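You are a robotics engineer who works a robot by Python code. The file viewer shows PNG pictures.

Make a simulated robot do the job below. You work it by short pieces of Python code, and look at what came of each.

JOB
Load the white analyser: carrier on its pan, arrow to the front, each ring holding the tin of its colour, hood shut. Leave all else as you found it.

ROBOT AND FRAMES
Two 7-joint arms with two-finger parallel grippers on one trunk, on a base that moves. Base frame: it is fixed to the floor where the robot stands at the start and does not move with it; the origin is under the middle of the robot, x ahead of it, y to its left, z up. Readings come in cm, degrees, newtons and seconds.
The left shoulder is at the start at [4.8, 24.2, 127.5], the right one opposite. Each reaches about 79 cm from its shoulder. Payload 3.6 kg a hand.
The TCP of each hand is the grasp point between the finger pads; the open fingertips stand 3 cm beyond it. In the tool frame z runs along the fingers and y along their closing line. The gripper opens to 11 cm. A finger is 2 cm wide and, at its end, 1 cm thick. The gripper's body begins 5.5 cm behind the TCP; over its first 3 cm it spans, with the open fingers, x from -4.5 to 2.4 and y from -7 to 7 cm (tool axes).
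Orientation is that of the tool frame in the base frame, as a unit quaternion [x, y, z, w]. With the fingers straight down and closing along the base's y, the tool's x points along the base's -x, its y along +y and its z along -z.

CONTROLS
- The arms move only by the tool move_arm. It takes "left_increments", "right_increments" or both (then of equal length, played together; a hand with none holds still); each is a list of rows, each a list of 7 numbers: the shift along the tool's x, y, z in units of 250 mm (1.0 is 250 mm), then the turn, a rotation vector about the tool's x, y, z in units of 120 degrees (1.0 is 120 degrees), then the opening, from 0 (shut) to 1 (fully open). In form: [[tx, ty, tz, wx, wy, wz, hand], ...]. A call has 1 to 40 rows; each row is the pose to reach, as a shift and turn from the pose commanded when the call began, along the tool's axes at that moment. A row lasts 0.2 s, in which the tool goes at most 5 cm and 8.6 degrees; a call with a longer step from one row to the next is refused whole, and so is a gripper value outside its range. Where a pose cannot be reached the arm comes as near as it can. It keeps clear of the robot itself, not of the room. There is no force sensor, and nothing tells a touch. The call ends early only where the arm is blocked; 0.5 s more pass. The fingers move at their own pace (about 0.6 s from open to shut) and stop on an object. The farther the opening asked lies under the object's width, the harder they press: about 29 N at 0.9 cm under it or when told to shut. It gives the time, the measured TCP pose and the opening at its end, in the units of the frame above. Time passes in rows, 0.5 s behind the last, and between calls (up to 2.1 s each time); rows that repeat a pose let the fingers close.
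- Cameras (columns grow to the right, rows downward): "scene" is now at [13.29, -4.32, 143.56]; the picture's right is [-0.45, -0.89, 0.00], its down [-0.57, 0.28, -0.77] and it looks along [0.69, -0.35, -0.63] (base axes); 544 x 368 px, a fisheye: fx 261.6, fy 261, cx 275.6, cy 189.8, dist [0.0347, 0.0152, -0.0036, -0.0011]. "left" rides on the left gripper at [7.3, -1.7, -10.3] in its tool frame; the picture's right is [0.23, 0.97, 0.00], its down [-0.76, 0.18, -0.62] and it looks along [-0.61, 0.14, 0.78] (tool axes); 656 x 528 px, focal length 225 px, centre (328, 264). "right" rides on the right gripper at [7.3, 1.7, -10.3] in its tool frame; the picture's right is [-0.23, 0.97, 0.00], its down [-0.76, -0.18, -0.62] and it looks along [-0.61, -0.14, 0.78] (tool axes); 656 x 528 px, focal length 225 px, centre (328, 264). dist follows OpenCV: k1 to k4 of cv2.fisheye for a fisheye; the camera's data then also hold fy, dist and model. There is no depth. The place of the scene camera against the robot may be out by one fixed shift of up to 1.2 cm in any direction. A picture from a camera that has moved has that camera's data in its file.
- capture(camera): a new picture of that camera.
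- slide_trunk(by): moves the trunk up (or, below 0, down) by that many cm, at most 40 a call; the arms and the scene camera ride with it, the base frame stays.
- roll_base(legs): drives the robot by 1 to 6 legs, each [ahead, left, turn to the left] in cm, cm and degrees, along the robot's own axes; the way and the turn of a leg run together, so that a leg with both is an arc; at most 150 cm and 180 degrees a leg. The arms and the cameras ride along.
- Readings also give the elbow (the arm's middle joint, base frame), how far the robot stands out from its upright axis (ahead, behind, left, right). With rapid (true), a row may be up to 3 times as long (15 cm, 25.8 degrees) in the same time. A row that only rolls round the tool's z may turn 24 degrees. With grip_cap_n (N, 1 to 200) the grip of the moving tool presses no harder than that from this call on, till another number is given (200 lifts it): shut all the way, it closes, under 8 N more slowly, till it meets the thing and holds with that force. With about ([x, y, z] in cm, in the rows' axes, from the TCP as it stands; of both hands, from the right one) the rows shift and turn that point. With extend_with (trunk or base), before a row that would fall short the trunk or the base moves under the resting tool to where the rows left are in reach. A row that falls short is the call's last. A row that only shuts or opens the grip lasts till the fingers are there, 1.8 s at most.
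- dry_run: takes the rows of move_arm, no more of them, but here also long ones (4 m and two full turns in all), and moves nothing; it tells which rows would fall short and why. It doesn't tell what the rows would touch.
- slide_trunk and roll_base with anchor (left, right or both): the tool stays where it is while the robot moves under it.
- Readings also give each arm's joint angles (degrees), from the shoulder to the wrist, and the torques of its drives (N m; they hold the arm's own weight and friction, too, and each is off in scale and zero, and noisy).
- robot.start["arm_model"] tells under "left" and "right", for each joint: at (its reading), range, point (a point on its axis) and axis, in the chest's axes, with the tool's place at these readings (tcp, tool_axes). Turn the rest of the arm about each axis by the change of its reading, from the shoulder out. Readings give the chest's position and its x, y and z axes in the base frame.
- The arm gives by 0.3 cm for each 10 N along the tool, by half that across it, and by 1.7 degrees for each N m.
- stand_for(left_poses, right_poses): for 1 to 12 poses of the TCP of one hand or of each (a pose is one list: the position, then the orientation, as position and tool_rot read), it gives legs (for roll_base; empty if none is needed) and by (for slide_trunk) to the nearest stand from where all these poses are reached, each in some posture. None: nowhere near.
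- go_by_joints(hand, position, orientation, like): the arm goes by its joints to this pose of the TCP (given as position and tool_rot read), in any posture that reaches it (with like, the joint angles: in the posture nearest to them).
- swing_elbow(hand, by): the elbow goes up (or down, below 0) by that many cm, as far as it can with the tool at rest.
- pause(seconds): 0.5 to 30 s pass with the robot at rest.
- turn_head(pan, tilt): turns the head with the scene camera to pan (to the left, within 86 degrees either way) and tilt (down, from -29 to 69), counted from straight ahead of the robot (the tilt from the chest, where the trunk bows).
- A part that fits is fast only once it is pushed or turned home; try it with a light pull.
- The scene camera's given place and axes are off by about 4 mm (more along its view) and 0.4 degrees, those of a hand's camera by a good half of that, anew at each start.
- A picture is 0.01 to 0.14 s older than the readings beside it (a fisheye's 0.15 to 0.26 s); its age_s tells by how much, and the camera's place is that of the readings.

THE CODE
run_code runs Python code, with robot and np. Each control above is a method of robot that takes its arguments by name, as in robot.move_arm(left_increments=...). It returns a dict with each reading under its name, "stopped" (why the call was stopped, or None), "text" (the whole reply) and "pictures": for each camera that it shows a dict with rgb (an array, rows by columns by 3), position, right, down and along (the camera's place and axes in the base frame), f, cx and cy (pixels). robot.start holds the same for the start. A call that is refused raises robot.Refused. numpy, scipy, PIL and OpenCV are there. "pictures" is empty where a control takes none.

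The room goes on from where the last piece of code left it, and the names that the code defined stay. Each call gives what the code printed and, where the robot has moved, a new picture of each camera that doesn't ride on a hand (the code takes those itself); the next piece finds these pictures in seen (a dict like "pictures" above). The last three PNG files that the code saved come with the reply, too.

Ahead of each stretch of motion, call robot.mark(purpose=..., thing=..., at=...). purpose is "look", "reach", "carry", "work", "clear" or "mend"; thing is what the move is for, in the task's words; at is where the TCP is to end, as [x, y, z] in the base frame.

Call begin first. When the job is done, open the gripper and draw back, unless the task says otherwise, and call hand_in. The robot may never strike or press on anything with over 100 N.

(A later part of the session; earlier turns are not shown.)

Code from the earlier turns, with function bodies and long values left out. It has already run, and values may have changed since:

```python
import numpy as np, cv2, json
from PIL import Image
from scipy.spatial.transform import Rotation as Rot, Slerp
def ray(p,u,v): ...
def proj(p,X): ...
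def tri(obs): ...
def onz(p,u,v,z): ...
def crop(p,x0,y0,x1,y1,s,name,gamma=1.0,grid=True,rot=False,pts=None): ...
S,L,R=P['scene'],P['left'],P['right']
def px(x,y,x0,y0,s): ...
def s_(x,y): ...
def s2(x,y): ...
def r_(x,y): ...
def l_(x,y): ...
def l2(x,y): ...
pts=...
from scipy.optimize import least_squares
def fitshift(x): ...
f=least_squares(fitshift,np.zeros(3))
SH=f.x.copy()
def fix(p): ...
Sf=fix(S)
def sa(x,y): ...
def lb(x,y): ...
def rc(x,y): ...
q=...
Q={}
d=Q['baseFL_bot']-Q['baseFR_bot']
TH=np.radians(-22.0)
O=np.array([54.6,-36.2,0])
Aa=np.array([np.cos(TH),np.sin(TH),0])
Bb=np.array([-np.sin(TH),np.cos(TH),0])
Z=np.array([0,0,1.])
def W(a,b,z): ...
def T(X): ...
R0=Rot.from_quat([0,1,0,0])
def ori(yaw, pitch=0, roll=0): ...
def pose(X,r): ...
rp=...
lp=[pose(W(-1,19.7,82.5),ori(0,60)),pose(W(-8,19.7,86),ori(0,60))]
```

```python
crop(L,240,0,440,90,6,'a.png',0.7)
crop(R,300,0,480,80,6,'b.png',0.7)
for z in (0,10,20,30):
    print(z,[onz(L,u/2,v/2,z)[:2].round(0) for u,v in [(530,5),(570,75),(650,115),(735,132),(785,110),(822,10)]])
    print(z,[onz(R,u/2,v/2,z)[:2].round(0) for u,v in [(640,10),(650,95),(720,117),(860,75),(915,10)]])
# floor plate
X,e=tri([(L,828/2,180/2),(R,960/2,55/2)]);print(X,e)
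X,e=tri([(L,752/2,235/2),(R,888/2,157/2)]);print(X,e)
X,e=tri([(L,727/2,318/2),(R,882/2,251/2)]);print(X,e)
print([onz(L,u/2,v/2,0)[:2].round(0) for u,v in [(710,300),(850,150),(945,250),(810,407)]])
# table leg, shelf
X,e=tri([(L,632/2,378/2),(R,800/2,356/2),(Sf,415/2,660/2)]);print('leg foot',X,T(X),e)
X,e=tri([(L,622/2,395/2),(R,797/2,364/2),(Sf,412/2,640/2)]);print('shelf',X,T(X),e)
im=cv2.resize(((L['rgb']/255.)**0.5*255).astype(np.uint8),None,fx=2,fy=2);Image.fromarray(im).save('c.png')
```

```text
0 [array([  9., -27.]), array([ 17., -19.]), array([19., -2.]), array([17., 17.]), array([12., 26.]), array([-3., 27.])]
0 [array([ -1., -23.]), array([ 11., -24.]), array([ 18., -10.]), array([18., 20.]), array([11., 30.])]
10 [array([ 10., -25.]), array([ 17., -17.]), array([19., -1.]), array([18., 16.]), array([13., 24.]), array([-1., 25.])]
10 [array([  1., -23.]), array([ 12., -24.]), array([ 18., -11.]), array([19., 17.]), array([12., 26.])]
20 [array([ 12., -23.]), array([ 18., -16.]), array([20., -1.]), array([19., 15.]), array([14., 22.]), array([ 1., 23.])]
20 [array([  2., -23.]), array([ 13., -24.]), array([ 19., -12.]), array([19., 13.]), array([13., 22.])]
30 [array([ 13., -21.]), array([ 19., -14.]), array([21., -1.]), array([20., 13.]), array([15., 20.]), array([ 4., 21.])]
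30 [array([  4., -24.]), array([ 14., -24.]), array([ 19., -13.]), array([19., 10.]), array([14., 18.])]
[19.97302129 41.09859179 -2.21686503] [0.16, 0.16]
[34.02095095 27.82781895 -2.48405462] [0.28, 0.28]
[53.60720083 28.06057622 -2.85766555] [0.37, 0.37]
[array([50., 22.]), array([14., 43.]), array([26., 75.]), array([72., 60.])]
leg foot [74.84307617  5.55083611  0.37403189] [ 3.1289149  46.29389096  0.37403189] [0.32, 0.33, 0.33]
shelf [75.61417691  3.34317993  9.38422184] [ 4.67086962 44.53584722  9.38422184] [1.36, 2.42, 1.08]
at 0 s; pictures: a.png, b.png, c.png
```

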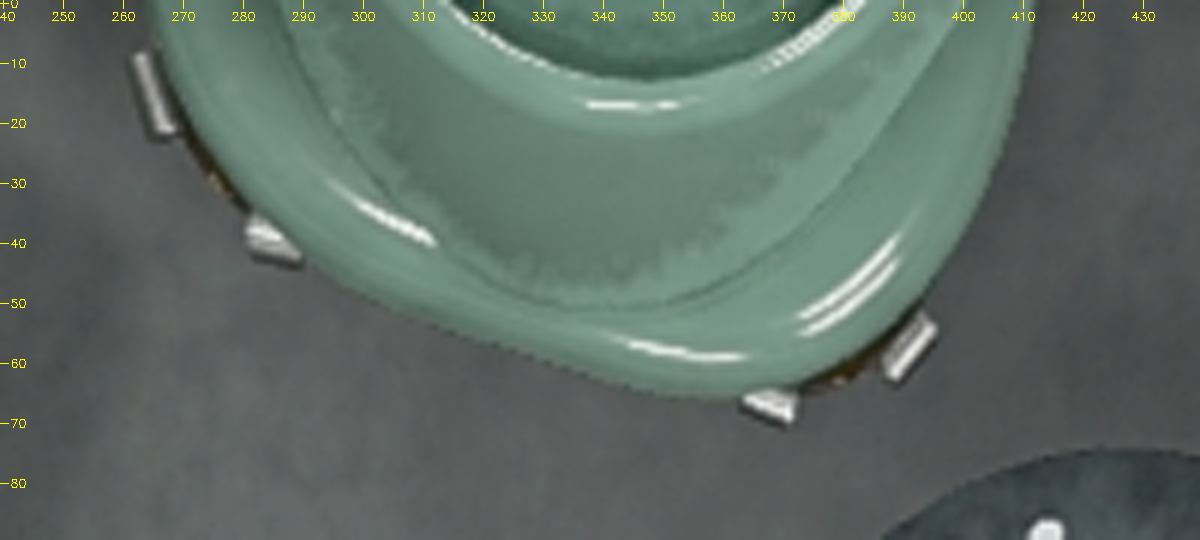

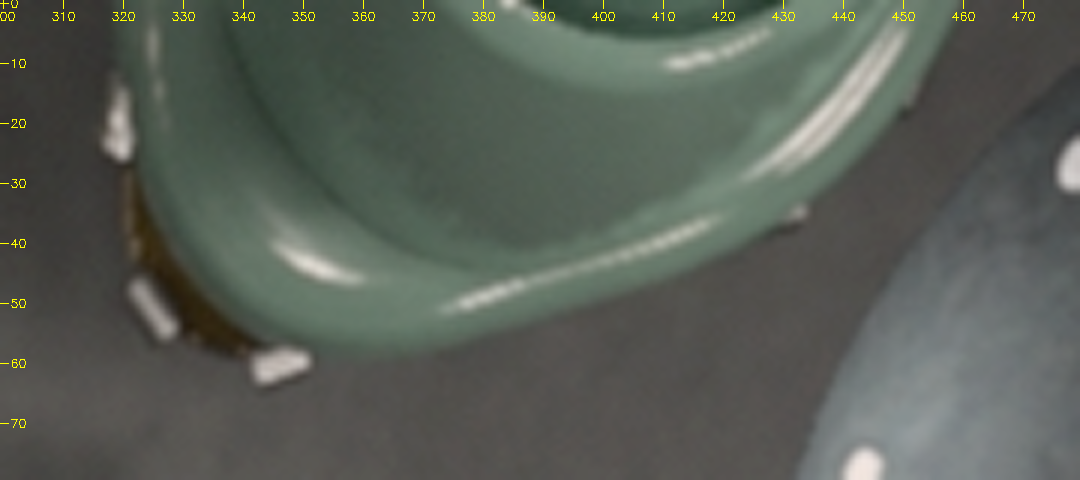

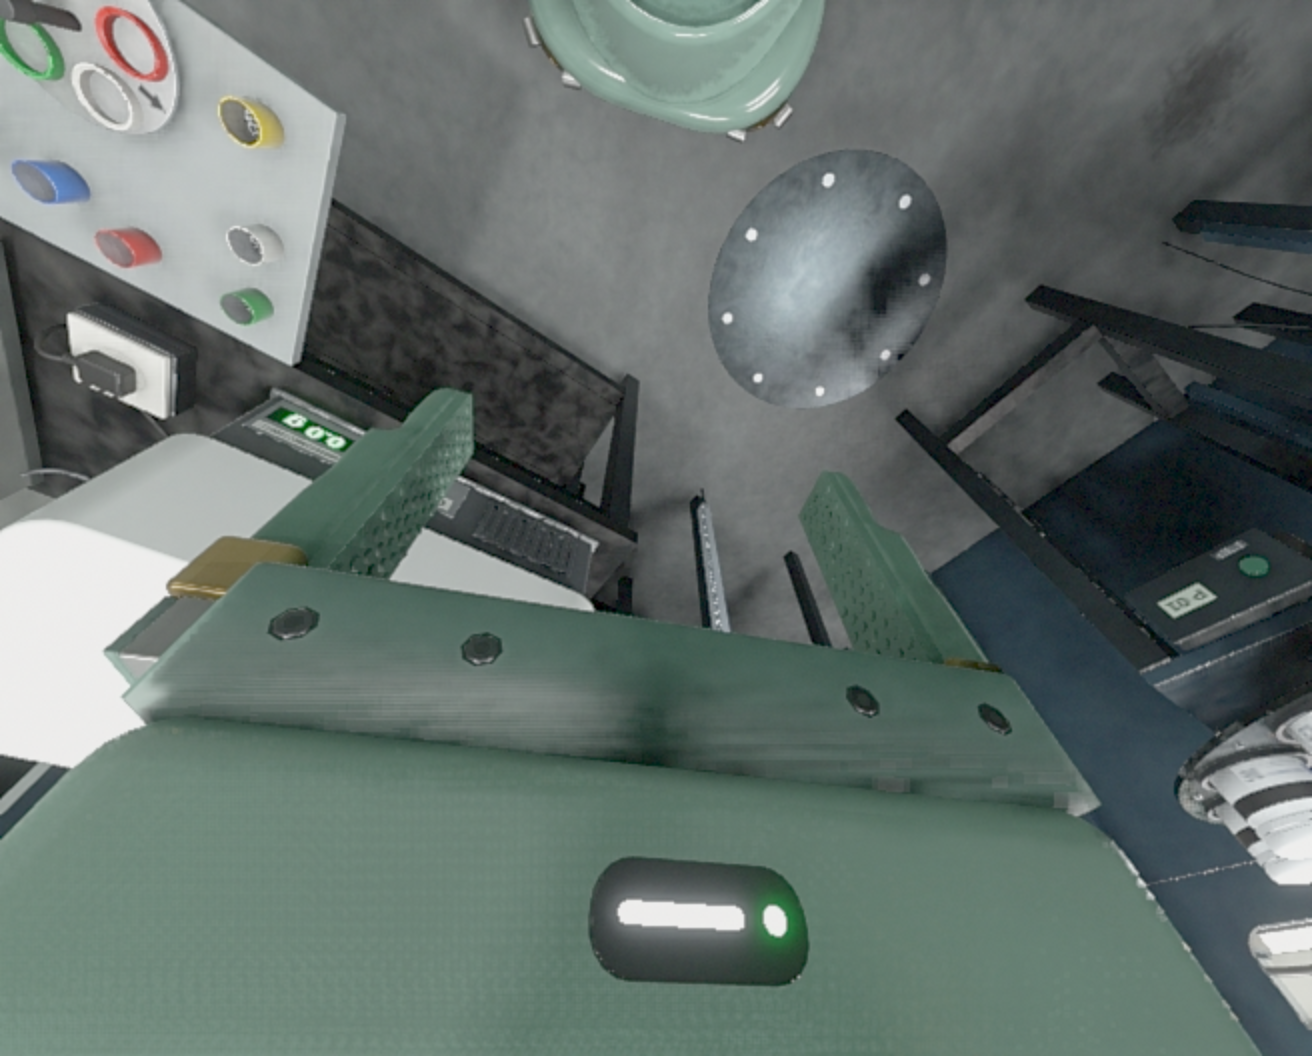

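```python
ST={'r':robot.start}
def upd(r):
    if 'left_position' in r: ST['r']=r
    return r
def cur(h):
    r=ST['r'];return np.array(r[h+'_position'],float),Rot.from_quat(r[h+'_tool_rot'])
def rows_from(p0,r0,poses):
    out=[]
    for p,r,g in poses:
        t=r0.inv().apply(np.array(p)-p0)/25.
        w=np.degrees((r0.inv()*r).as_rotvec())/120.
        out.append([float(x) for x in list(t)+list(w)+[g]])
    return out
def virt(stand):
    x,y,h=stand; bx,by,bh=ST['r']['robot x, y, heading']
    Rz=Rot.from_euler('z',bh-h,degrees=True)
    return lambda p,r:(Rz.apply(np.array(p)-[x,y,0])+[bx,by,0],Rz*r)
def dry(h,poses,stand=None):
    p0,r0=cur(h)
    if stand is not None:
        f=virt(stand);poses=[(*f(p,r),g) for p,r,g in poses]
    try:
        r=robot.dry_run(**{h+'_increments':rows_from(p0,r0,poses)});return r['text']
    except Exception as e: return 'REF '+str(e)
for stand in [(28,0,0),(30,0,0),(28,0,-10),(30,2,5)]:
    print(stand,T([stand[0],stand[1],0]).round(0))
    for yaw in (0,-20):
        print(' L',yaw,dry('left',[(W(-10,24,95),ori(yaw,45),0),(W(-7,21,85),ori(yaw,60),0),(W(0,20.5,82.5),ori(yaw,60),0)],stand))
    print(' R',dry('right',[(W(-21,-18,95),ori(0),.5),(W(-21,-18,83),ori(0),.5),(W(-21,-18,105),ori(0),.5),(W(-5,10,108),ori(20),.5),(W(22,22,105),ori(20),.5),(W(27,22,94),ori(20),.5),(W(22,22,105),ori(20),.5),(W(-10,0,105),ori(20),.5),(W(-22,-5.5,79),ori(20),.5)],stand))
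```

```text
(28, 0, 0) [-38.  24.   0.]
 L 0 left hand would fall short: row 1, 2, 3 (row 1: the arm would meet the robot's body; short by 18.6 cm and 32.0 degrees; another posture of the arm reaches the last pose; with extend_with the robot looks for a place from which the rows are in reach)
 L -20 left hand would fall short: row 1, 2, 3 (row 1: the arm would meet the robot's body; short by 18.0 cm and 37.0 degrees; another posture of the arm reaches the last pose; with extend_with the robot looks for a place from which the rows are in reach)
 R right hand would fall short: row 1, 2, 3, 4, 5, 8, 9 (row 1: joint 4 at its end (1 is at the shoulder); short by 38.2 cm and 18.0 degrees; another posture of the arm reaches the last pose; with extend_with the robot looks for a place from which the rows are in reach)
(30, 0, 0) [-36.  24.   0.]
 L 0 left hand would fall short: row 1, 2, 3 (row 1: the arm would meet the robot's body; short by 20.1 cm and 34.0 degrees; another posture of the arm reaches the last pose; with extend_with the robot looks for a place from which the rows are in reach)
 L -20 left hand would fall short: row 1, 2, 3 (row 1: the arm would meet the robot's body; short by 19.6 cm and 40.0 degrees; another posture of the arm reaches the last pose; with extend_with the robot looks for a place from which the rows are in reach)
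 R right hand would fall short: row 1, 2, 3, 4, 5, 8, 9 (row 1: joint 4 at its end (1 is at the shoulder); short by 39.6 cm and 18.0 degrees; another posture of the arm reaches the last pose; with extend_with the robot looks for a place from which the rows are in reach)
(28, 0, -10) [-38.  24.   0.]
 L 0 left hand would fall short: row 1, 2, 3 (row 1: the arm would meet the robot's body; short by 16.5 cm and 28.0 degrees; another posture of the arm reaches the last pose; with extend_with the robot looks for a place from which the rows are in reach)
 L -20 left hand would fall short: row 1, 2, 3 (row 1: the arm would meet the robot's body; short by 15.9 cm and 32.0 degrees; another posture of the arm reaches the last pose; with extend_with the robot looks for a place from which the rows are in reach)
 R right hand would fall short: row 1, 2, 3, 4, 6, 8, 9 (row 1: joint 4 at its end (1 is at the shoulder); short by 32.1 cm and 9.0 degrees; another posture of the arm reaches the last pose; with extend_with the robot looks for a place from which the rows are in reach)
(30, 2, 5) [-37.  26.   0.]
 L 0 left hand would fall short: row 1, 2, 3 (row 1: the arm would meet the robot's body; short by 22.1 cm and 36.0 degrees; no clear posture reaches the last pose from here; it does with the base -7.1 cm ahead and -7.1 to the left; it does with the tool turned by [-7.0, 3.0, -13.0] degrees about the base axes; with extend_with the robot looks for a place from which the rows are in reach)
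 L -20 left hand would fall short: row 1, 2, 3 (row 1: the arm would meet the robot's body; short by 21.7 cm and 43.0 degrees; another posture of the arm reaches the last pose; with extend_with the robot looks for a place from which the rows are in reach)
 R right hand would fall short: row 1, 2, 3, 4, 5, 8, 9 (row 1: joint 4 at its end (1 is at the shoulder); short by 43.3 cm and 23.0 degrees; another posture of the arm reaches the last pose; with extend_with the robot looks for a place from which the rows are in reach)
at 0 s; pictures: scene
```

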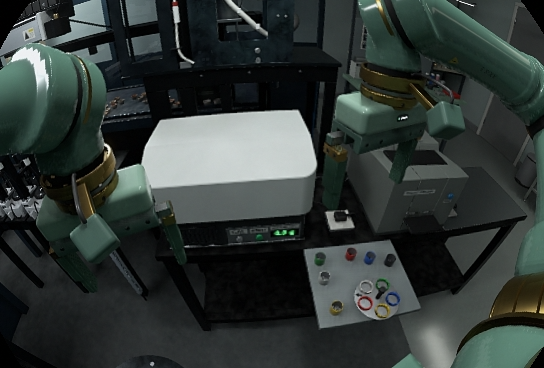

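```python
AM=robot.start['arm_model']
def rodr(a,t):
    K=np.array([[0,-a[2],a[1]],[a[2],0,-a[0]],[-a[1],a[0],0]]);return np.eye(3)+np.sin(t)*K+(1-np.cos(t))*K@K
MM={h:dict(at=np.array(AM[h]['at']),pt=np.array(AM[h]['point']),ax=np.array(AM[h]['axis'])/np.linalg.norm(AM[h]['axis'],axis=1)[:,None],tcp=np.array(AM[h]['tcp']),Rt=Rot.from_matrix(np.array(AM[h]['tool_axes']).T).as_matrix(),rg=np.array(AM[h]['range'])) for h in('left','right')}
def fk(h,q):
    m=MM[h];Rm=np.eye(3);t=np.zeros(3);ps=[];axs=[]
    for i in range(7):
        ps.append(Rm@m['pt'][i]+t);axs.append(Rm@m['ax'][i])
        Ri=rodr(m['ax'][i],np.radians(q[i]-m['at'][i]));t=t+Rm@(m['pt'][i]-Ri@m['pt'][i]);Rm=Rm@Ri
    return Rm@m['tcp']+t,Rm@m['Rt'],np.array(ps),np.array(axs)
CH0=np.array(robot.start['chest position']);CA0=np.array(robot.start['chest axes']).T
def chest(stand,dz=0):
    x,y,h=stand;Rz=Rot.from_euler('z',h,degrees=True).as_matrix()
    return Rz@(CH0-[-0.31,-0.13,0])+[x,y,dz],Rz@CA0
def ik(h,p,r,q0,ch,it=60,center=0.0):
    c,A=ch;pt=A.T@(np.array(p)-c);Rt=A.T@r.as_matrix();q=np.array(q0,float);rg=MM[h]['rg']
    for k in range(it):
        x,Rm,ps,axs=fk(h,q)
        e=np.r_[pt-x,20*Rot.from_matrix(Rt@Rm.T).as_rotvec()]
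        if np.linalg.norm(e)<0.02 and (center==0 or k>it-5): break
        J=np.vstack([np.cross(axs,x-ps).T,20*axs.T])
        Jp=J.T@np.linalg.inv(J@J.T+0.5*np.eye(6))
        dq=np.degrees(Jp@e)
        if center and k<it-10:
            mid=rg.mean(1);hw=(rg[:,1]-rg[:,0])/2;g=-((q-mid)/hw)**5*center
            n=np.linalg.svd(J)[2][-1];dq+=n*(n@g)
        dq*=min(1,15/max(1e-9,np.abs(dq).max()))
        q=np.clip(q+dq,rg[:,0],rg[:,1])
    x,Rm,ps,axs=fk(h,q)
    err=np.linalg.norm(np.r_[pt-x,20*Rot.from_matrix(Rt@Rm.T).as_rotvec()])
    return q,err,ps@A.T+c
def margin(h,q): rg=MM[h]['rg'];return np.minimum(q-rg[:,0],rg[:,1]-q).min()
np.set_printoptions(suppress=True,linewidth=200,precision=2)
for h in MM:
    x,Rm,ps,axs=fk(h,MM[h]['at']);print(h,ps,np.linalg.norm(np.diff(ps,axis=0),axis=1))
rng=np.random.default_rng(0)
def allik(h,p,r,ch,n=30):
    out=[];rg=MM[h]['rg']
    for i in range(n):
        q,e,ps=ik(h,p,r,rng.uniform(rg[:,0],rg[:,1])*0.8+0.2*rg.mean(1),ch,it=80,center=25)
        if e<0.1 and not any(np.abs(q-o[0]).max()<15 for o in out): out.append((q,ps))
    return out
st=(26,0,0)
for nm,p,r in [('carrier',W(-21,-18,83),ori(0)),('tinY',W(-22,-5.5,79),ori(0)),('pan',W(20,22,98),ori(20))]:
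    print(nm)
    for q,ps in allik('right',p,r,chest(st)): print('  ',q.round(0),round(margin('right',q)),ps[3].round(0),ps[5].round(0))
```

```text
left [[ 1.96 17.38 -0.1 ]
 [ 1.96 24.19 -0.1 ]
 [ 9.59 27.43  4.24]
 [28.4  32.28 14.64]
 [30.92 22.96 15.06]
 [30.81  3.48 13.09]
 [31.25  3.48  7.61]] [ 6.81  9.36 22.03  9.66 19.58  5.5 ]
right [[  1.96 -17.35  -0.09]
 [  1.96 -24.15  -0.09]
 [  4.89 -32.77   2.1 ]
 [ 13.94 -51.72   8.75]
 [ 19.48 -44.74  12.5 ]
 [ 26.7  -27.17  17.25]
 [ 27.14 -27.17  11.77]] [ 6.8   9.36 22.03  9.67 19.58  5.5 ]
carrier
   [-32.  99. -63. 125. 151.  33. -55.] 13 [ 34. -55. 129.] [ 28. -45. 102.]
   [  39.   -6.  126.  125.   17. -121.  -71.] 17 [ 48. -23. 101.] [ 28. -45. 102.]
   [ -44.   -5.   52.  125.   68. -107.   12.] 18 [  9. -24. 105.] [ 28. -45. 102.]
   [  3.  98. -95. 125.  -4. -32. 131.] 19 [ 31. -55. 129.] [ 28. -45. 102.]
   [150.  81. 115. 125. -11. -33. 141.] 19 [ 33. -55. 129.] [ 28. -45. 102.]
   [ 42.  -4. 129. 125. 114. 118.  25.] 18 [ 49. -24. 102.] [ 28. -45. 102.]
   [138.  80. 126. 125. 149.  34. -51.] 15 [ 35. -55. 128.] [ 28. -45. 102.]
tinY
   [-18.  76. -63. 130.  21. -61. 119.] 14 [ 29. -54. 118.] [ 32. -33.  98.]
   [ 55. -22. 145. 130.  13. -93. -89.] 1 [ 52. -14. 107.] [ 32. -33.  98.]
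   [-54.   2.  18. 130.  43. -88.  35.] 12 [  6. -26. 109.] [ 32. -33.  98.]
   [ 56. -20. 146. 130. 137.  93.  34.] 1 [ 53. -15. 107.] [ 32. -33.  98.]
   [154. 105. 126. 130.  22. -62. 116.] 14 [ 27. -54. 118.] [ 32. -33.  98.]
   [-40. -23.  37. 130. 162.  98. 129.] 0 [ 12. -14. 105.] [ 32. -33.  98.]
pan
   [  51.  -19.   26.   74.   24. -145.   40.] 4 [ 55. -15. 109.] [ 81. -23. 117.]
   [ 51. -19.  27.  74.  88. 144. 105.] 4 [ 55. -15. 109.] [ 81. -23. 117.]
   [  95.   33. -112.   74. -107.   82. -161.] 11 [ 59. -39. 127.] [ 81. -23. 117.]
   [  76.   34.  -78.   74.  108. -105.   74.] 56 [ 57. -39. 119.] [ 81. -23. 117.]
at 0 s; pictures: none, as the robot has not moved
```

```python
def interp(wps,step=4.0,astep=8.0):
    out=[]
    for (p0,r0,g0),(p1,r1,g1) in zip(wps[:-1],wps[1:]):
        n=max(1,int(np.ceil(max(np.linalg.norm(p1-p0)/step,np.degrees((r0.inv()*r1).magnitude())/astep))))
        rv=(r0.inv()*r1).as_rotvec()
        for i in range(1,n+1):
            s=i/n;out.append((p0+(p1-p0)*s,r0*Rot.from_rotvec(rv*s),g0+(g1-g0)*s))
    return out
def standW(a,b,h): X=W(a,b,0);return (X[0],X[1],h)
def start_at(h,stand):
    x,y,hh=stand;p,r=np.array(robot.start[h+'_position']),Rot.from_quat(robot.start[h+'_tool_rot'])
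    Rz=Rot.from_euler('z',hh-0.3,degrees=True);return Rz.apply(p-[-0.31,-0.13,0])+[x,y,0],Rz*r
for a,b,hd in [(-35,33,-10),(-35,30,-22),(-38,28,-10),(-40,25,-5),(-33,36,-22)]:
    st=standW(a,b,hd);print((a,b,hd),np.round(st,1))
    for yaw,pit in [(0,55),(-20,55),(-35,55),(-20,45)]:
        print(' L',yaw,pit,dry('left',[(W(-8,28,98),ori(yaw,30),0),(W(-7,23,86),ori(yaw,pit),0),(W(0,20.5,82.5),ori(yaw,pit),0)],st)[:230])
    for yaw,pit in [(0,55),(20,55),(35,55)]:
        print(' R',yaw,pit,dry('right',[(W(-8,10,98),ori(yaw,30),0),(W(-7,16,86),ori(yaw,pit),0),(W(0,19,82.5),ori(yaw,pit),0)],st)[:230])
    y=0
    print(' Rload',dry('right',[(W(-8,-10,100),ori(y),.5),(W(-21,-18,90),ori(y),.5),(W(-21,-18,83),ori(y),.5),(W(-15,-15,95),ori(y),.5),(W(-5,5,103),ori(y),.5),(W(20,22,103),ori(y),.5),(W(25,22,94),ori(y),.5),(W(20,22,103),ori(y),.5),(W(-5,0,100),ori(y),.5),(W(-22,-5.5,85),ori(y),.5),(W(-22,-5.5,79),ori(y),.5)],st)[:230])
```

```text
pose; with extend_with the robot looks for a place from which the 
 R 0 55 right hand would fall short: row 1, 2, 3 (row 1: joint 4 at its end (1 is at the shoulder); short by 21.8 cm and 25.0 degrees; another posture of the arm reaches the last pose; with extend_with the robot looks for a place from whi
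 R 20 55 right hand would fall short: row 1, 2, 3 (row 1: joint 4 at its end (1 is at the shoulder); short by 21.8 cm and 25.0 degrees; another posture of the arm reaches the last pose; with extend_with the robot looks for a place from whi
 R 35 55 right hand would fall short: row 1, 2, 3 (row 1: joint 4 at its end (1 is at the shoulder); short by 21.6 cm and 29.0 degrees; another posture of the arm reaches the last pose; with extend_with the robot looks for a place from whi
 Rload right hand would fall short: row 1, 5, 6, 10 (row 1: joint 4 at its end (1 is at the shoulder); short by 19.7 cm and 7.0 degrees; another posture of the arm reaches the last pose; with extend_with the robot looks for a place from 
(-35, 30, -22) [ 33.4   4.7 -22. ]
 L 0 55 left hand would fall short: row 1, 2, 3 (row 1: the arm would meet the robot's body; short by 13.1 cm and 17.0 degrees; another posture of the arm reaches the last pose; with extend_with the robot looks for a place from which the 
 L -20 55 left hand would fall short: row 1, 2, 3 (row 1: the arm would meet the robot's body; short by 12.9 cm and 19.0 degrees; another posture of the arm reaches the last pose; with extend_with the robot looks for a place from which the 
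 L -35 55 left hand would fall short: row 1, 2, 3 (row 1: the arm would meet the robot's body; short by 12.1 cm and 24.0 degrees; another posture of the arm reaches the last pose; with extend_with the robot looks for a place from which the 
 L -20 45 left hand would fall short: row 1, 2, 3 (row 1: the arm would meet the robot's body; short by 12.9 cm and 19.0 degrees; another posture of the arm reaches the last pose; with extend_with the robot looks for a place from which the 
 R 0 55 right hand would fall short: row 1, 2, 3 (row 1: joint 4 at its end (1 is at the shoulder); short by 20.4 cm and 23.0 degrees; another posture of the arm reaches the last pose; with extend_with the robot looks for a place from whi
 R 20 55 right hand would fall short: row 1, 2, 3 (row 1: joint 4 at its end (1 is at the shoulder); short by 20.3 cm and 27.0 degrees; another posture of the arm reaches the last pose; with extend_with the robot looks for a place from whi
 R 35 55 right hand would fall short: row 1, 2, 3 (row 1: joint 4 at its end (1 is at the shoulder); short by 20.2 cm and 34.0 degrees; another posture of the arm reaches the last pose; with extend_with the robot looks for a place from whi
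 Rload every row is in reach
(-38, 28, -10) [ 29.9   4.  -10. ]
 L 0 55 left hand would fall short: row 1, 2, 3 (row 1: the arm would meet the robot's body; short by 11.0 cm and 15.0 degrees; another posture of the arm reaches the last pose; with extend_with the robot looks for a place from which the 
 L -20 55 left hand would fall short: row 1, 2, 3 (row 1: the arm would meet the robot's body; short by 10.3 cm and 18.0 degrees; another posture of the arm reaches the last pose; with extend_with the robot looks for a place from which the 
 L -35 55 left hand would fall short: row 1, 2, 3 (row 1: the arm would meet the robot's body; short by 9.6 cm and 22.0 degrees; another posture of the arm reaches the last pose; with extend_with the robot looks for a place from which the r
 L -20 45 left hand would fall short: row 1, 2, 3 (row 1: the arm would meet the robot's body; short by 10.3 cm and 18.0 degrees; another posture of the arm reaches the last pose; with extend_with the robot looks for a place from which the 
 R 0 55 right hand would fall short: row 1, 2, 3 (row 1: joint 4 at its end (1 is at the shoulder); short by 20.4 cm and 24.0 degrees; another posture of the arm reaches the last pose; with extend_with the robot looks for a place from whi
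 R 20 55 right hand would fall short: row 1, 2, 3 (row 1: joint 4 at its end (1 is at the shoulder); short by 20.2 cm and 24.0 degrees; another posture of the arm reaches the last pose; with extend_with the robot looks for a place from whi
 R 35 55 right hand would fall short: row 1, 2, 3 (row 1: joint 4 at its end (1 is at the shoulder); short by 20.1 cm and 28.0 degrees; another posture of the arm reaches the last pose; with extend_with the robot looks for a place from whi
 Rload right hand would fall short: row 1, 5, 6, 10 (row 1: joint 4 at its end (1 is at the shoulder); short by 13.2 cm and 5.0 degrees; another posture of the arm reaches the last pose; with extend_with the robot looks for a place from 
(-40, 25, -5) [26.9  2.  -5. ]
 L 0 55 left hand would fall short: row 1, 2, 3 (row 1: the arm would meet the robot's body; short by 3.2 cm and 4.0 degrees; another posture of the arm reaches the last pose; with extend_with the robot looks for a place from which the ro
 L -20 55 left hand would fall short: row 2 (row 2: the arm would meet the robot's body; short by 11.9 cm and 23.0 degrees; another posture of the arm reaches the last pose; with extend_with the robot looks for a place from which the rows a
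 L -35 55 every row is in reach
 L -20 45 every row is in reach
 R 0 55 right hand would fall short: row 1, 2, 3 (row 1: joint 4 at its end (1 is at the shoulder); short by 20.0 cm and 26.0 degrees; another posture of the arm reaches the last pose; with extend_with the robot looks for a place from whi
 R 20 55 right hand would fall short: row 1, 2, 3 (row 1: joint 4 at its end (1 is at the shoulder); short by 20.0 cm and 23.0 degrees; another posture of the arm reaches the last pose; with extend_with the robot looks for a place from whi
 R 35 55 right hand would fall short: row 1, 2, 3 (row 1: joint 4 at its end (1 is at the shoulder); short by 20.0 cm and 26.0 degrees; another posture of the arm reaches the last pose; with extend_with the robot looks for a place from whi
 Rload right hand would fall short: row 1, 2, 3, 4, 5, 10, 11 (row 1: joint 4 at its end (1 is at the shoulder); short by 17.1 cm and 9.0 degrees; another posture of the arm reaches the last pose; with extend_with the robot looks for a p
(-33, 36, -22) [ 37.5   9.5 -22. ]
 L 0 55 left hand would fall short: row 1, 2, 3 (row 1: the arm would meet the robot's body; short by 15.4 cm and 18.0 degrees; the last pose is in reach with the trunk moved by -5.0 cm; with extend_with the robot looks for a place from w
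 L -20 55 left hand would fall short: row 1, 2, 3 (row 1: the arm would meet the robot's body; short by 15.7 cm and 22.0 degrees; another posture of the arm reaches the last pose; with extend_with the robot looks for a place from which the 
 L -35 55 left hand would fall short: row 1, 2, 3 (row 1: the arm would meet the robot's body; short by 15.6 cm and 27.0 degrees; another posture of the arm reaches the last pose; with extend_with the robot looks for a place from which the 
 L -20 45 left hand would fall short: row 1, 2, 3 (row 1: the arm would meet the robot's body; short by 15.7 cm and 22.0 degrees; another posture of the arm reaches the last pose; with extend_with the robot looks for a place from which the 
 R 0 55 right hand would fall short: row 1, 2, 3 (row 1: joint 4 at its end (1 is at the shoulder); short by 20.3 cm and 23.0 degrees; another posture of the arm reaches the last pose; with extend_with the robot looks for a place from whi
 R 20 55 right hand would fall short: row 1, 2, 3 (row 1: joint 4 at its end (1 is at the shoulder); short by 20.1 cm and 27.0 degrees; another posture of the arm reaches the last pose; with extend_with the robot looks for a place from whi
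 R 35 55 right hand would fall short: row 1, 2, 3 (row 1: joint 4 at its end (1 is at the shoulder); short by 20.1 cm and 35.0 degrees; another posture of the arm reaches the last pose; with extend_with the robot looks for a place from whi
 Rload every row is in reach
at 0 s; pictures: scene
```

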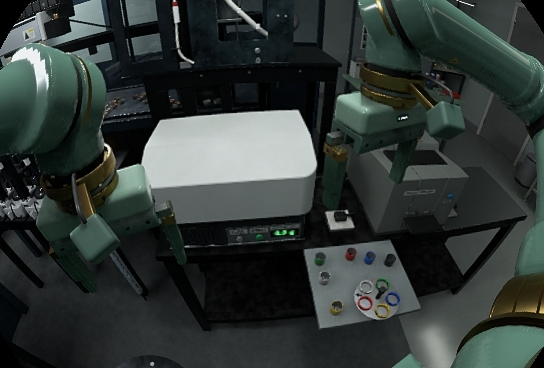

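```python
def short(t):
    return t.replace('with extend_with the robot looks for a place from which the rows are in reach','').replace('(1 is at the shoulder)','')[:260]
def follow(h,poses,q0,ch,center=6):
    q=np.array(q0,float);out=[]
    for p,r,g in poses:
        q,e,ps=ik(h,p,r,q,ch,it=18,center=center);out.append((q,e,ps))
    return out
for a,b,hd in [(-35,30,-22),(-37,28,-22),(-38,28,-15),(-40,25,-22)]:
    st=standW(a,b,hd);print((a,b,hd),np.round(st,1))
    for h,yaw,pit in [('left',0,55),('left',-25,55),('right',0,55),('right',25,55)]:
        p0,r0=start_at(h,st);r1=ori(yaw,pit);tip=W(2,19.6,81);zz=r1.apply([0,0,1])
        path=interp([(p0,r0,1),(tip-zz*11+[0,0,2],r1,0),(tip-zz*3,r1,0)])
        f=follow(h,path,MM[h]['at'],chest(st))
        print(' ',h,yaw,pit,len(path),short(dry(h,path,st)),'|model',round(max(x[1] for x in f),2),f[-1][0].round(0))
```

```text
(-35, 30, -22) [ 33.4   4.7 -22. ]
  left 0 55 12 left hand would fall short: row 4, 5, 6, 7, 8, 9, 10, 11, 12 (row 4: the arm would meet the robot's body; short by 2.1 cm and 3.0 degrees; another posture of the arm reaches the last pose; ) |model 3.47 [  31.   -6.  -95.   78.    5. -105.  130.]
  left -25 55 12 left hand would fall short: row 4, 5, 6, 7, 8, 9, 10, 11, 12 (row 4: the arm would meet the robot's body; short by 1.8 cm and 3.0 degrees; another posture of the arm reaches the last pose; ) |model 0.0 [  38.    7. -101.   92.   -0.  -81.  111.]
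  right 0 55 13 right hand would fall short: row 2, 3, 4, 5, 6, 7, 8, 9, 10, 11, 12, 13 (row 2: joint 4 at its end ; short by 1.0 cm and 2.0 degrees; another posture of the arm reaches the last pose; ) |model 10.77 [ 23.  32. -85. 110.  -7. -94. 121.]
  right 25 55 13 right hand would fall short: row 2, 3, 4, 5, 6, 7, 8, 9, 10, 11, 12, 13 (row 2: joint 4 at its end ; short by 0.8 cm and 1.0 degrees; another posture of the arm reaches the last pose; ) |model 12.55 [ 27.  44. -87. 114. -18. -59. 101.]
(-37, 28, -22) [ 30.8   3.6 -22. ]
  left 0 55 12 left hand would fall short: row 5, 6, 7, 8, 9, 10, 11, 12 (row 5: the arm would meet the robot's body; short by 1.4 cm and 2.0 degrees; another posture of the arm reaches the last pose; ) |model 1.98 [  33.   -3.  -94.   80.    6. -103.  129.]
  left -25 55 11 left hand would fall short: row 5, 6, 7, 8, 9, 10, 11 (row 5: the arm would meet the robot's body; short by 2.2 cm and 4.0 degrees; another posture of the arm reaches the last pose; ) |model 0.0 [  41.   10. -101.   93.   -0.  -78.  111.]
  right 0 55 13 right hand would fall short: row 2, 3, 4, 5, 6, 7, 8, 9, 10, 11, 12, 13 (row 2: joint 4 at its end ; short by 0.7 cm and 1.0 degrees; another posture of the arm reaches the last pose; ) |model 8.73 [ 26.  28. -86. 107.  -4. -94. 121.]
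  right 25 55 13 right hand would fall short: row 2, 3, 4, 5, 6, 7, 8, 9, 10, 11, 12, 13 (row 2: joint 4 at its end ; short by 0.4 cm and 1.0 degrees; another posture of the arm reaches the last pose; ) |model 10.06 [ 30.  40. -87. 111. -14. -60. 100.]
(-38, 28, -15) [ 29.9   4.  -15. ]
  left 0 55 12 left hand would fall short: row 5, 6, 7, 8, 9, 10, 11, 12 (row 5: the arm would meet the robot's body; short by 1.3 cm and 2.0 degrees; another posture of the arm reaches the last pose; ) |model 0.0 [ 36.  -8. -98.  74.   6. -97. 125.]
  left -25 55 12 left hand would fall short: row 6, 7, 8, 9, 10, 11, 12 (row 6: the arm would meet the robot's body; short by 3.2 cm and 6.0 degrees; another posture of the arm reaches the last pose; ) |model 0.0 [  41.    5. -100.   87.   -1.  -70.  103.]
  right 0 55 13 right hand would fall short: row 2, 3, 4, 5, 6, 7, 8, 9, 10, 11, 12, 13 (row 2: joint 4 at its end ; short by 0.7 cm and 1.0 degrees; another posture of the arm reaches the last pose; ) |model 9.33 [ 22.  32. -81. 109.  -4. -97. 124.]
  right 25 55 13 right hand would fall short: row 2, 3, 4, 5, 6, 7, 8, 9, 10, 11, 12, 13 (row 2: joint 4 at its end ; short by 0.5 cm and 1.0 degrees; another posture of the arm reaches the last pose; ) |model 11.54 [ 27.  45. -86. 113. -16. -64. 107.]
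(-40, 25, -22) [ 26.9   2.  -22. ]
  left 0 55 11 left hand would fall short: row 5, 6, 7, 8, 9, 10, 11 (row 5: the arm would meet the robot's body; short by 1.5 cm and 3.0 degrees; another posture of the arm reaches the last pose; ) |model 0.36 [  38.    2.  -95.   83.    9. -101.  129.]
  left -25 55 11 every row is in reach |model 0.0 [ 43.  15. -99.  94.  -1. -72. 108.]
  right 0 55 14 right hand would fall short: row 3, 4, 5, 6, 7, 8, 9, 10, 11, 12, 13, 14 (row 3: joint 4 at its end ; short by 2.8 cm and 4.0 degrees; another posture of the arm reaches the last pose; ) |model 5.81 [ 31.  22. -86. 100.  -0. -93. 120.]
  right 25 55 13 right hand would fall short: row 3, 4, 5, 6, 7, 8, 9, 10, 11, 12, 13 (row 3: joint 4 at its end ; short by 3.4 cm and 5.0 degrees; another posture of the arm reaches the last pose; ) |model 7.03 [ 34.  34. -88. 105.  -9. -60.  98.]
at 0 s; pictures: scene
```

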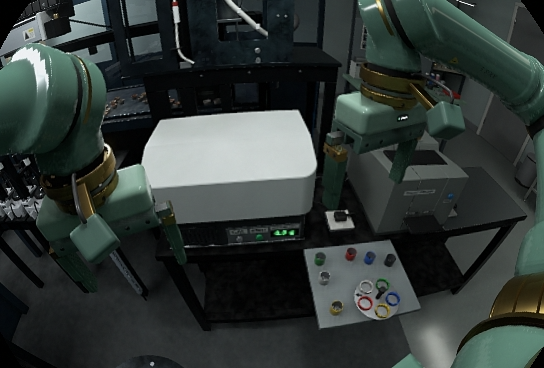

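```python
for a,b,hd in [(-35,30,-22),(-37,28,-22),(-37,27,-18)]:
    st=standW(a,b,hd);print((a,b,hd),np.round(st,1))
    for h,yaw,pit in [('left',-15,50),('left',-30,50),('left',-40,50)]:
        p0,r0=start_at(h,st);r1=ori(yaw,pit);tip=W(2,19.6,81);zz=r1.apply([0,0,1])
        path=interp([(p0,r0,1),(W(-7,34,108),ori(yaw*.4,0),.6),(W(-7,28,92),ori(yaw,15),.2),(tip-zz*3-Aa*4,r1,0),(tip-zz*3,r1,0)])
        f=follow(h,path,MM[h]['at'],chest(st))
        print(' ',h,yaw,pit,len(path),short(dry(h,path,st)),'|model',round(max(x[1] for x in f),2),f[-1][0].round(0))
```

```text
(-35, 30, -22) [ 33.4   4.7 -22. ]
  left -15 50 16 left hand would fall short: row 4, 5, 6, 7, 8, 9, 10, 11, 12, 13, 14, 15, 16 (row 4: the arm would meet the robot's body; short by 1.1 cm and 0.0 degrees; another posture of the arm reaches the last pose; ) |model 0.0 [ 33.   2. -94.  89.   6. -92. 112.]
  left -30 50 16 left hand would fall short: row 4, 5, 6, 7, 8, 9, 10, 11, 12, 13, 14, 15, 16 (row 4: the arm would meet the robot's body; short by 0.8 cm and 1.0 degrees; another posture of the arm reaches the last pose; ) |model 0.0 [ 37.   9. -95.  94.   4. -76.  98.]
  left -40 50 15 left hand would fall short: row 4, 5, 6, 7, 8, 9, 10, 11, 12, 13, 14, 15 (row 4: the arm would meet the robot's body; short by 0.6 cm and 1.0 degrees; another posture of the arm reaches the last pose; ) |model 0.0 [ 41.  13. -97.  96.   5. -64.  89.]
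(-37, 28, -22) [ 30.8   3.6 -22. ]
  left -15 50 16 every row is in reach |model 0.0 [ 35.   6. -93.  90.   7. -89. 110.]
  left -30 50 16 every row is in reach |model 0.0 [ 38.  13. -93.  95.   5. -72.  95.]
  left -40 50 15 every row is in reach |model 0.0 [ 41.  16. -94.  97.   6. -60.  85.]
(-37, 27, -18) [ 30.4   2.7 -18. ]
  left -15 50 16 every row is in reach |model 0.0 [ 36.   4. -93.  90.   6. -85. 107.]
  left -30 50 16 every row is in reach |model 0.0 [ 38.  11. -94.  94.   5. -69.  91.]
  left -40 50 15 every row is in reach |model 0.0 [ 41.  15. -94.  95.   6. -57.  80.]
at 0 s; pictures: scene
```

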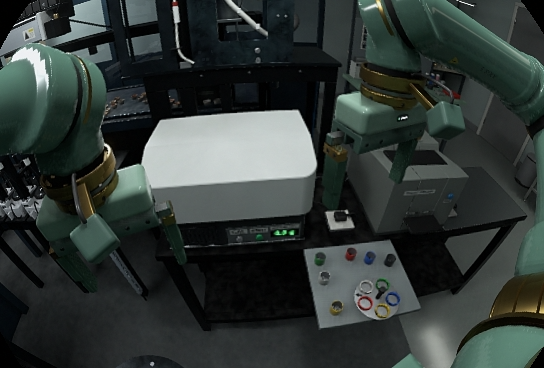

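```python
for a,b,hd in [(-37,28,-22),(-36,28,-20)]:
    st=standW(a,b,hd);print((a,b,hd),np.round(st,1))
    for y0 in (-80,-60,-40,-20):
        h='right';p0,r0=start_at(h,st)
        path=interp([(p0,r0,1),(W(-9,-12,108),ori(y0*.4),.6),(W(-21,-18,92),ori(y0),.5),(W(-21,-18,83),ori(y0),.5),(W(-16,-14,96),ori(y0+20),.5),(W(-3,4,105),ori(y0+70),.5),(W(20,22,103),ori(y0+118),.5),(W(20,22,97),ori(y0+118),.5)],step=5,astep=12)
        f=follow(h,path,MM[h]['at'],chest(st))
        print(' ',h,y0,len(path),short(dry(h,path,st)),'|model',round(max(x[1] for x in f),2),f[10][0].round(0),f[-1][0].round(0))
```

```text
(-37, 28, -22) [ 30.8   3.6 -22. ]
  right -80 28 every row is in reach |model 0.0 [  62.  104. -116.  127.   67.  -49.  130.] [  76.    7.  -78.   54.  103. -106.   42.]
  right -60 28 every row is in reach |model 0.0 [  62.  104. -115.  127.   67.  -49.  110.] [  76.    6.  -77.   54.  103. -106.   22.]
  right -40 28 every row is in reach |model 0.0 [  61.  104. -115.  127.   67.  -48.   90.] [  76.    6.  -77.   54.  102. -106.    2.]
  right -20 28 every row is in reach |model 0.0 [  61.  104. -115.  127.   67.  -48.   70.] [  76.    6.  -77.   54.  102. -106.  -18.]
(-36, 28, -20) [ 31.7   3.2 -20. ]
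  right -80 28 right hand would fall short: row 17, 18 (row 17: joint 4 at its end ; short by 2.4 cm and 5.0 degrees; another posture of the arm reaches the last pose; ) |model 0.54 [  66.  108. -122.  128.   64.  -47.  129.] [  76.   12.  -79.   62.  104. -106.   47.]
  right -60 28 right hand would fall short: row 17, 18 (row 17: joint 4 at its end ; short by 2.3 cm and 5.0 degrees; another posture of the arm reaches the last pose; ) |model 0.54 [  65.  108. -121.  128.   64.  -47.  109.] [  75.   12.  -78.   62.  104. -107.   27.]
  right -40 28 right hand would fall short: row 17, 18 (row 17: joint 4 at its end ; short by 2.3 cm and 5.0 degrees; another posture of the arm reaches the last pose; ) |model 0.55 [  65.  108. -121.  128.   64.  -46.   90.] [  75.   12.  -78.   62.  104. -107.    7.]
  right -20 28 right hand would fall short: row 17, 18 (row 17: joint 4 at its end ; short by 2.3 cm and 5.0 degrees; another posture of the arm reaches the last pose; ) |model 0.55 [  65.  108. -121.  128.   64.  -46.   70.] [  75.   12.  -77.   62.  104. -107.  -13.]
at 0 s; pictures: scene
```

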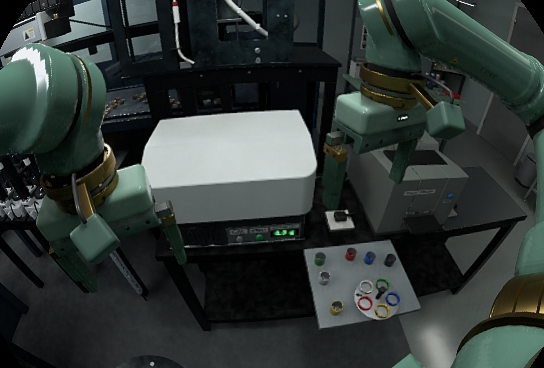

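```python
print([onz(L,u/2,v/2,0).round(0) for u,v in [(700,497),(790,553),(900,412),(1030,300)]])
x,y,hd=ST['r']['robot x, y, heading']
tgt=standW(-37,28,-22)
th=np.radians(tgt[2]-hd);D=Rot.from_euler('z',-hd,degrees=True).apply([tgt[0]-x,tgt[1]-y,0])[:2]
V=np.array([[np.sin(th),-(1-np.cos(th))],[1-np.cos(th),np.sin(th)]])/th
leg=list(np.linalg.solve(V,D))+[np.degrees(th)];print(leg)
robot.mark(purpose='reach',thing='hood button of the white analyser',at=[64.5,-6.0,119.4])
r=upd(robot.roll_base(legs=[[float(v) for v in leg]]));print(r['text'])
```

```text
[array([111.,  37.,   0.]), array([128.,  78.,   0.]), array([67., 88.,  0.]), array([ 31., 104.,   0.])]
[np.float64(30.020269865117278), np.float64(9.597923977169929), np.float64(-22.3)]
time_s: 4.2
left_position: [64.73, -6.56, 119.4]
left_tool_rot: [0.195, 0.981, 0.0, -0.001]
left_width: 11.02
left_joint angles: [119.6, 20.3, -95.3, 113.4, 144.6, -101.6, 122.4]
left_joint torques: [13.17, 0.89, 6.02, -2.72, -0.11, 0.16, -0.16]
left_elbow: [73.63, 20.9, 140.13]
right_position: [49.62, -33.53, 123.89]
right_tool_rot: [0.196, 0.981, -0.001, -0.001]
right_width: 10.99
right_joint angles: [126.7, 66.9, -92.0, 130.8, 163.8, -128.1, 112.5]
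right_joint torques: [7.43, -2.52, 5.37, -2.37, -0.06, -0.17, 0.06]
right_elbow: [27.89, -50.97, 135.54]
trunk travel left (down, up): [-39.0, 37.3]
robot x, y, heading: [31.63, 3.37, -22.5]
stands out: [41.0, 30.0, 37.8, 58.1]
chest position: [34.12, 2.35, 127.71]
chest axes: [[0.9208, -0.3818, -0.0797], [0.383, 0.9237, 0.0002], [0.0735, -0.0307, 0.9968]]
head pan, tilt: [-26.7, 39.2]
at 4 s; pictures: scene
```

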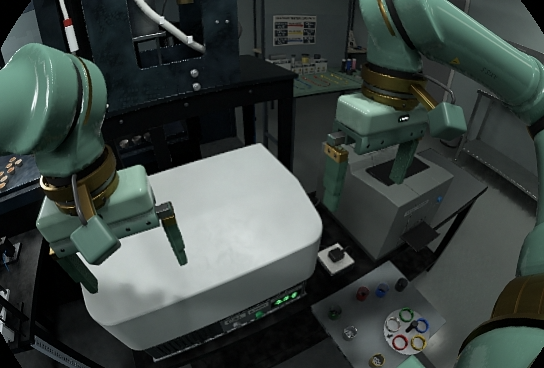

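```python
def cap(c):
    r=robot.capture(camera=c);return r['pictures'][c]
def show(p,name,s=2,g=0.8):
    im=((p['rgb']/255.)**g*255).astype(np.uint8);Image.fromarray(cv2.resize(im,None,fx=s,fy=s,interpolation=cv2.INTER_CUBIC)).save(name)
S1=seen['scene'];L1=cap('left');R1=cap('right')
show(L1,'a.png');show(R1,'b.png');crop(S1,200,270,320,345,9,'c.png',0.7)
print(T(ST['r']['left_position']),T(ST['r']['right_position']))
```

```text
[ -1.71  31.28 119.4 ] [ -5.62   0.61 123.89]
at 4 s; pictures: a.png, b.png, c.png
```

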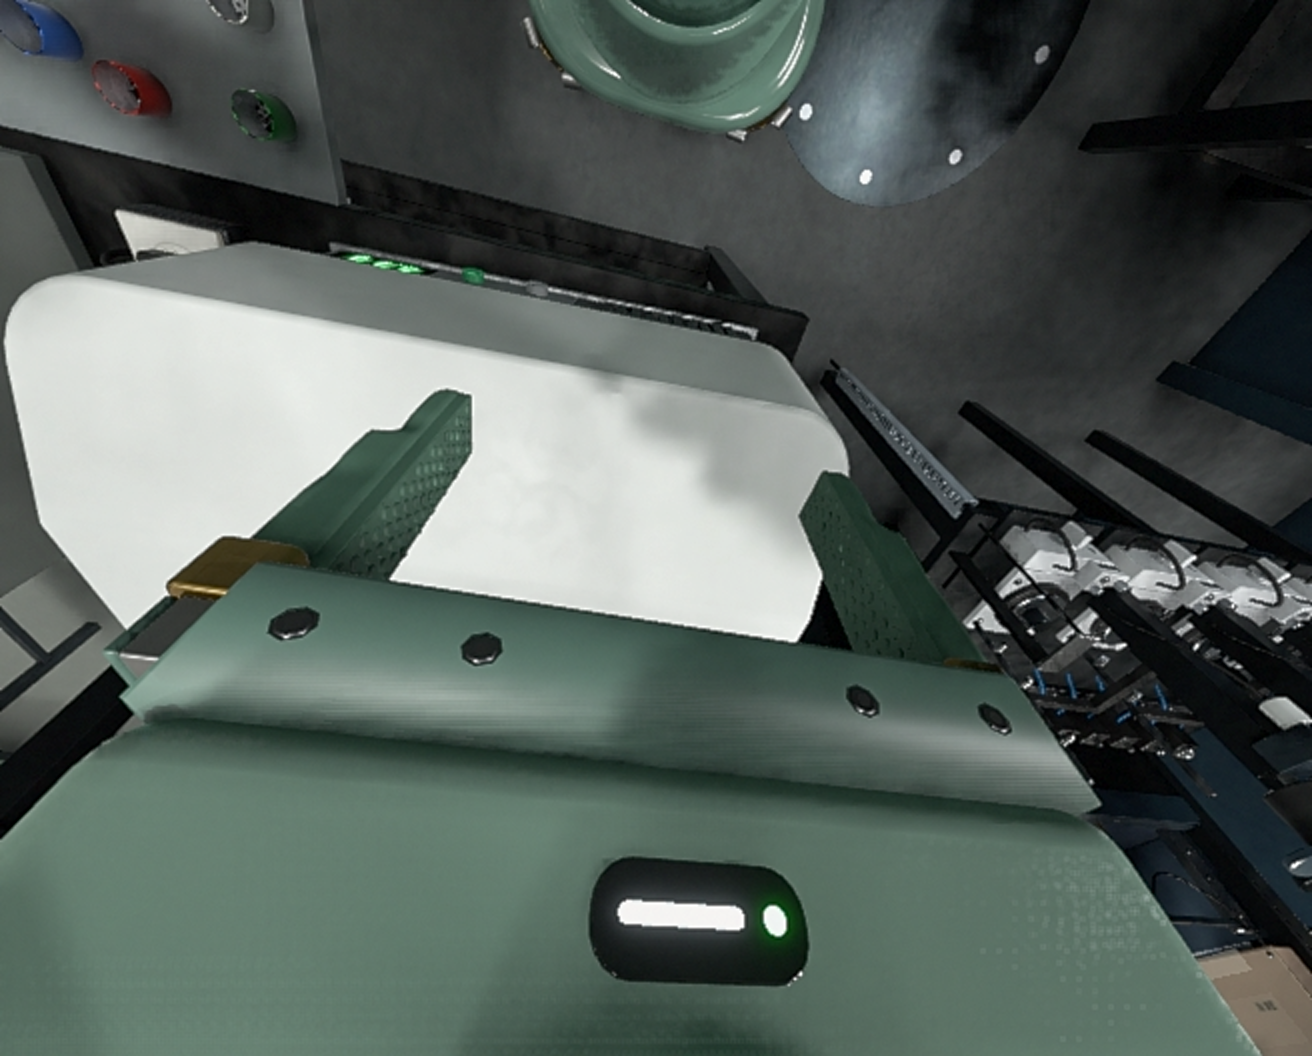

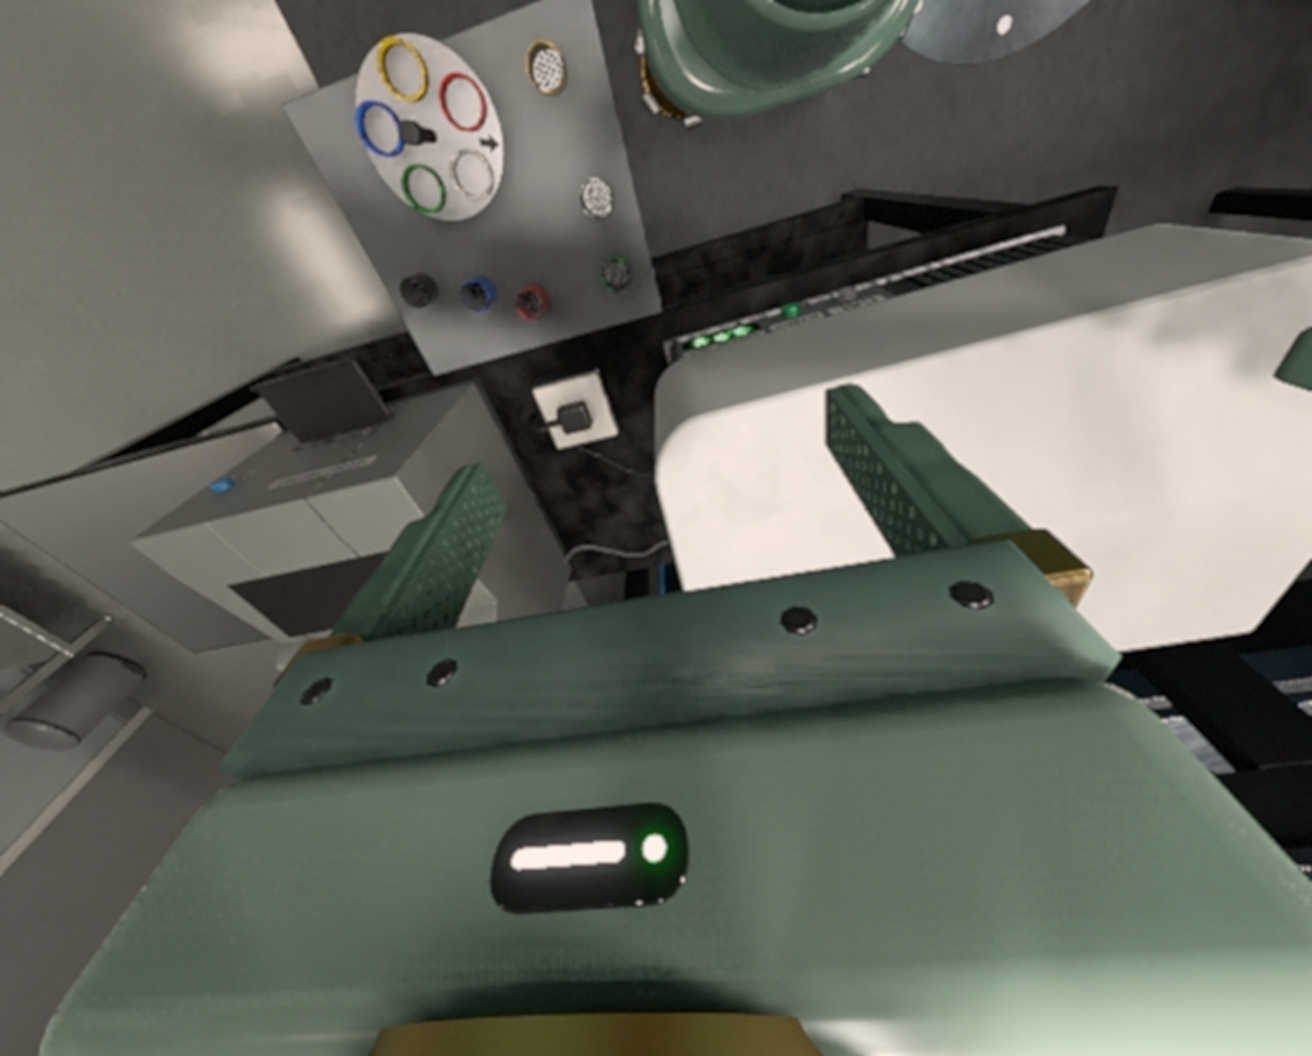

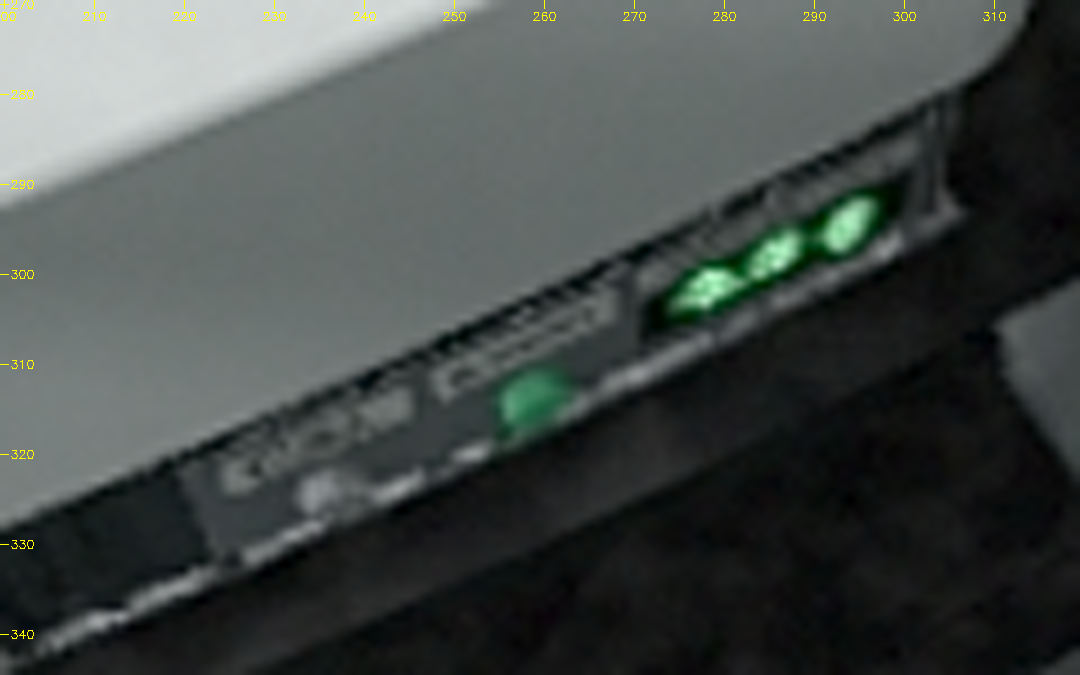

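```python
crop(L1,150,110,300,170,8,'a.png',0.7);crop(R1,320,120,470,190,8,'b.png',0.7);crop(R1,130,0,340,195,6,'c.png',0.8)
for nm,o in [('green',[(L1,474/2-.25,275/2-.25),(R1,792/2-.25,311/2-.25)]),('grey',[(L1,537/2-.25,289/2-.25),(R1,850/2-.25,295/2-.25)]),('trayBL',[(L1,336/2,205/2),(R1,662/2,311/2)]),('tinG',[(L1,252/2,113/2),(R1,616/2,274/2)]),('tinR',[(L1,114/2,85/2),(R1,532/2,305/2)]),('baseFL',[(L1,758/2,330/2),(R1,1065/2,228/2)]),('baseFR',[(L1,330/2,244/2),(R1,664/2,343/2)]),('tabFL',[(L1,808/2,317/2),(R1,1117/2,187/2)])]:
    X,e=tri(o);print(nm,X,T(X),e)
```

```text
green [ 62.46 -24.07  80.22] [ 2.74 14.19 80.22] [0.06, 0.06]
grey [ 64.53 -18.34  80.61] [ 2.52 20.28 80.61] [0.08, 0.08]
trayBL [ 55.04 -36.33  75.89] [ 0.46  0.04 75.89] [0.16, 0.16]
tinG [ 48.44 -37.84  78.84] [-5.1  -3.83 78.84] [0.06, 0.06]
tinR [ 45.27 -47.34  79.19] [ -4.48 -13.82  79.19] [0.03, 0.03]
baseFL [73.17  3.53 76.71] [ 2.33 43.8  76.71] [0.02, 0.02]
baseFR [ 57.88 -38.06  77.18] [ 3.73 -0.49 77.18] [0.15, 0.15]
tabFL [73.22  9.48 74.85] [ 0.15 49.33 74.85] [0.0, 0.0]
at 4 s; pictures: a.png, b.png, c.png
```

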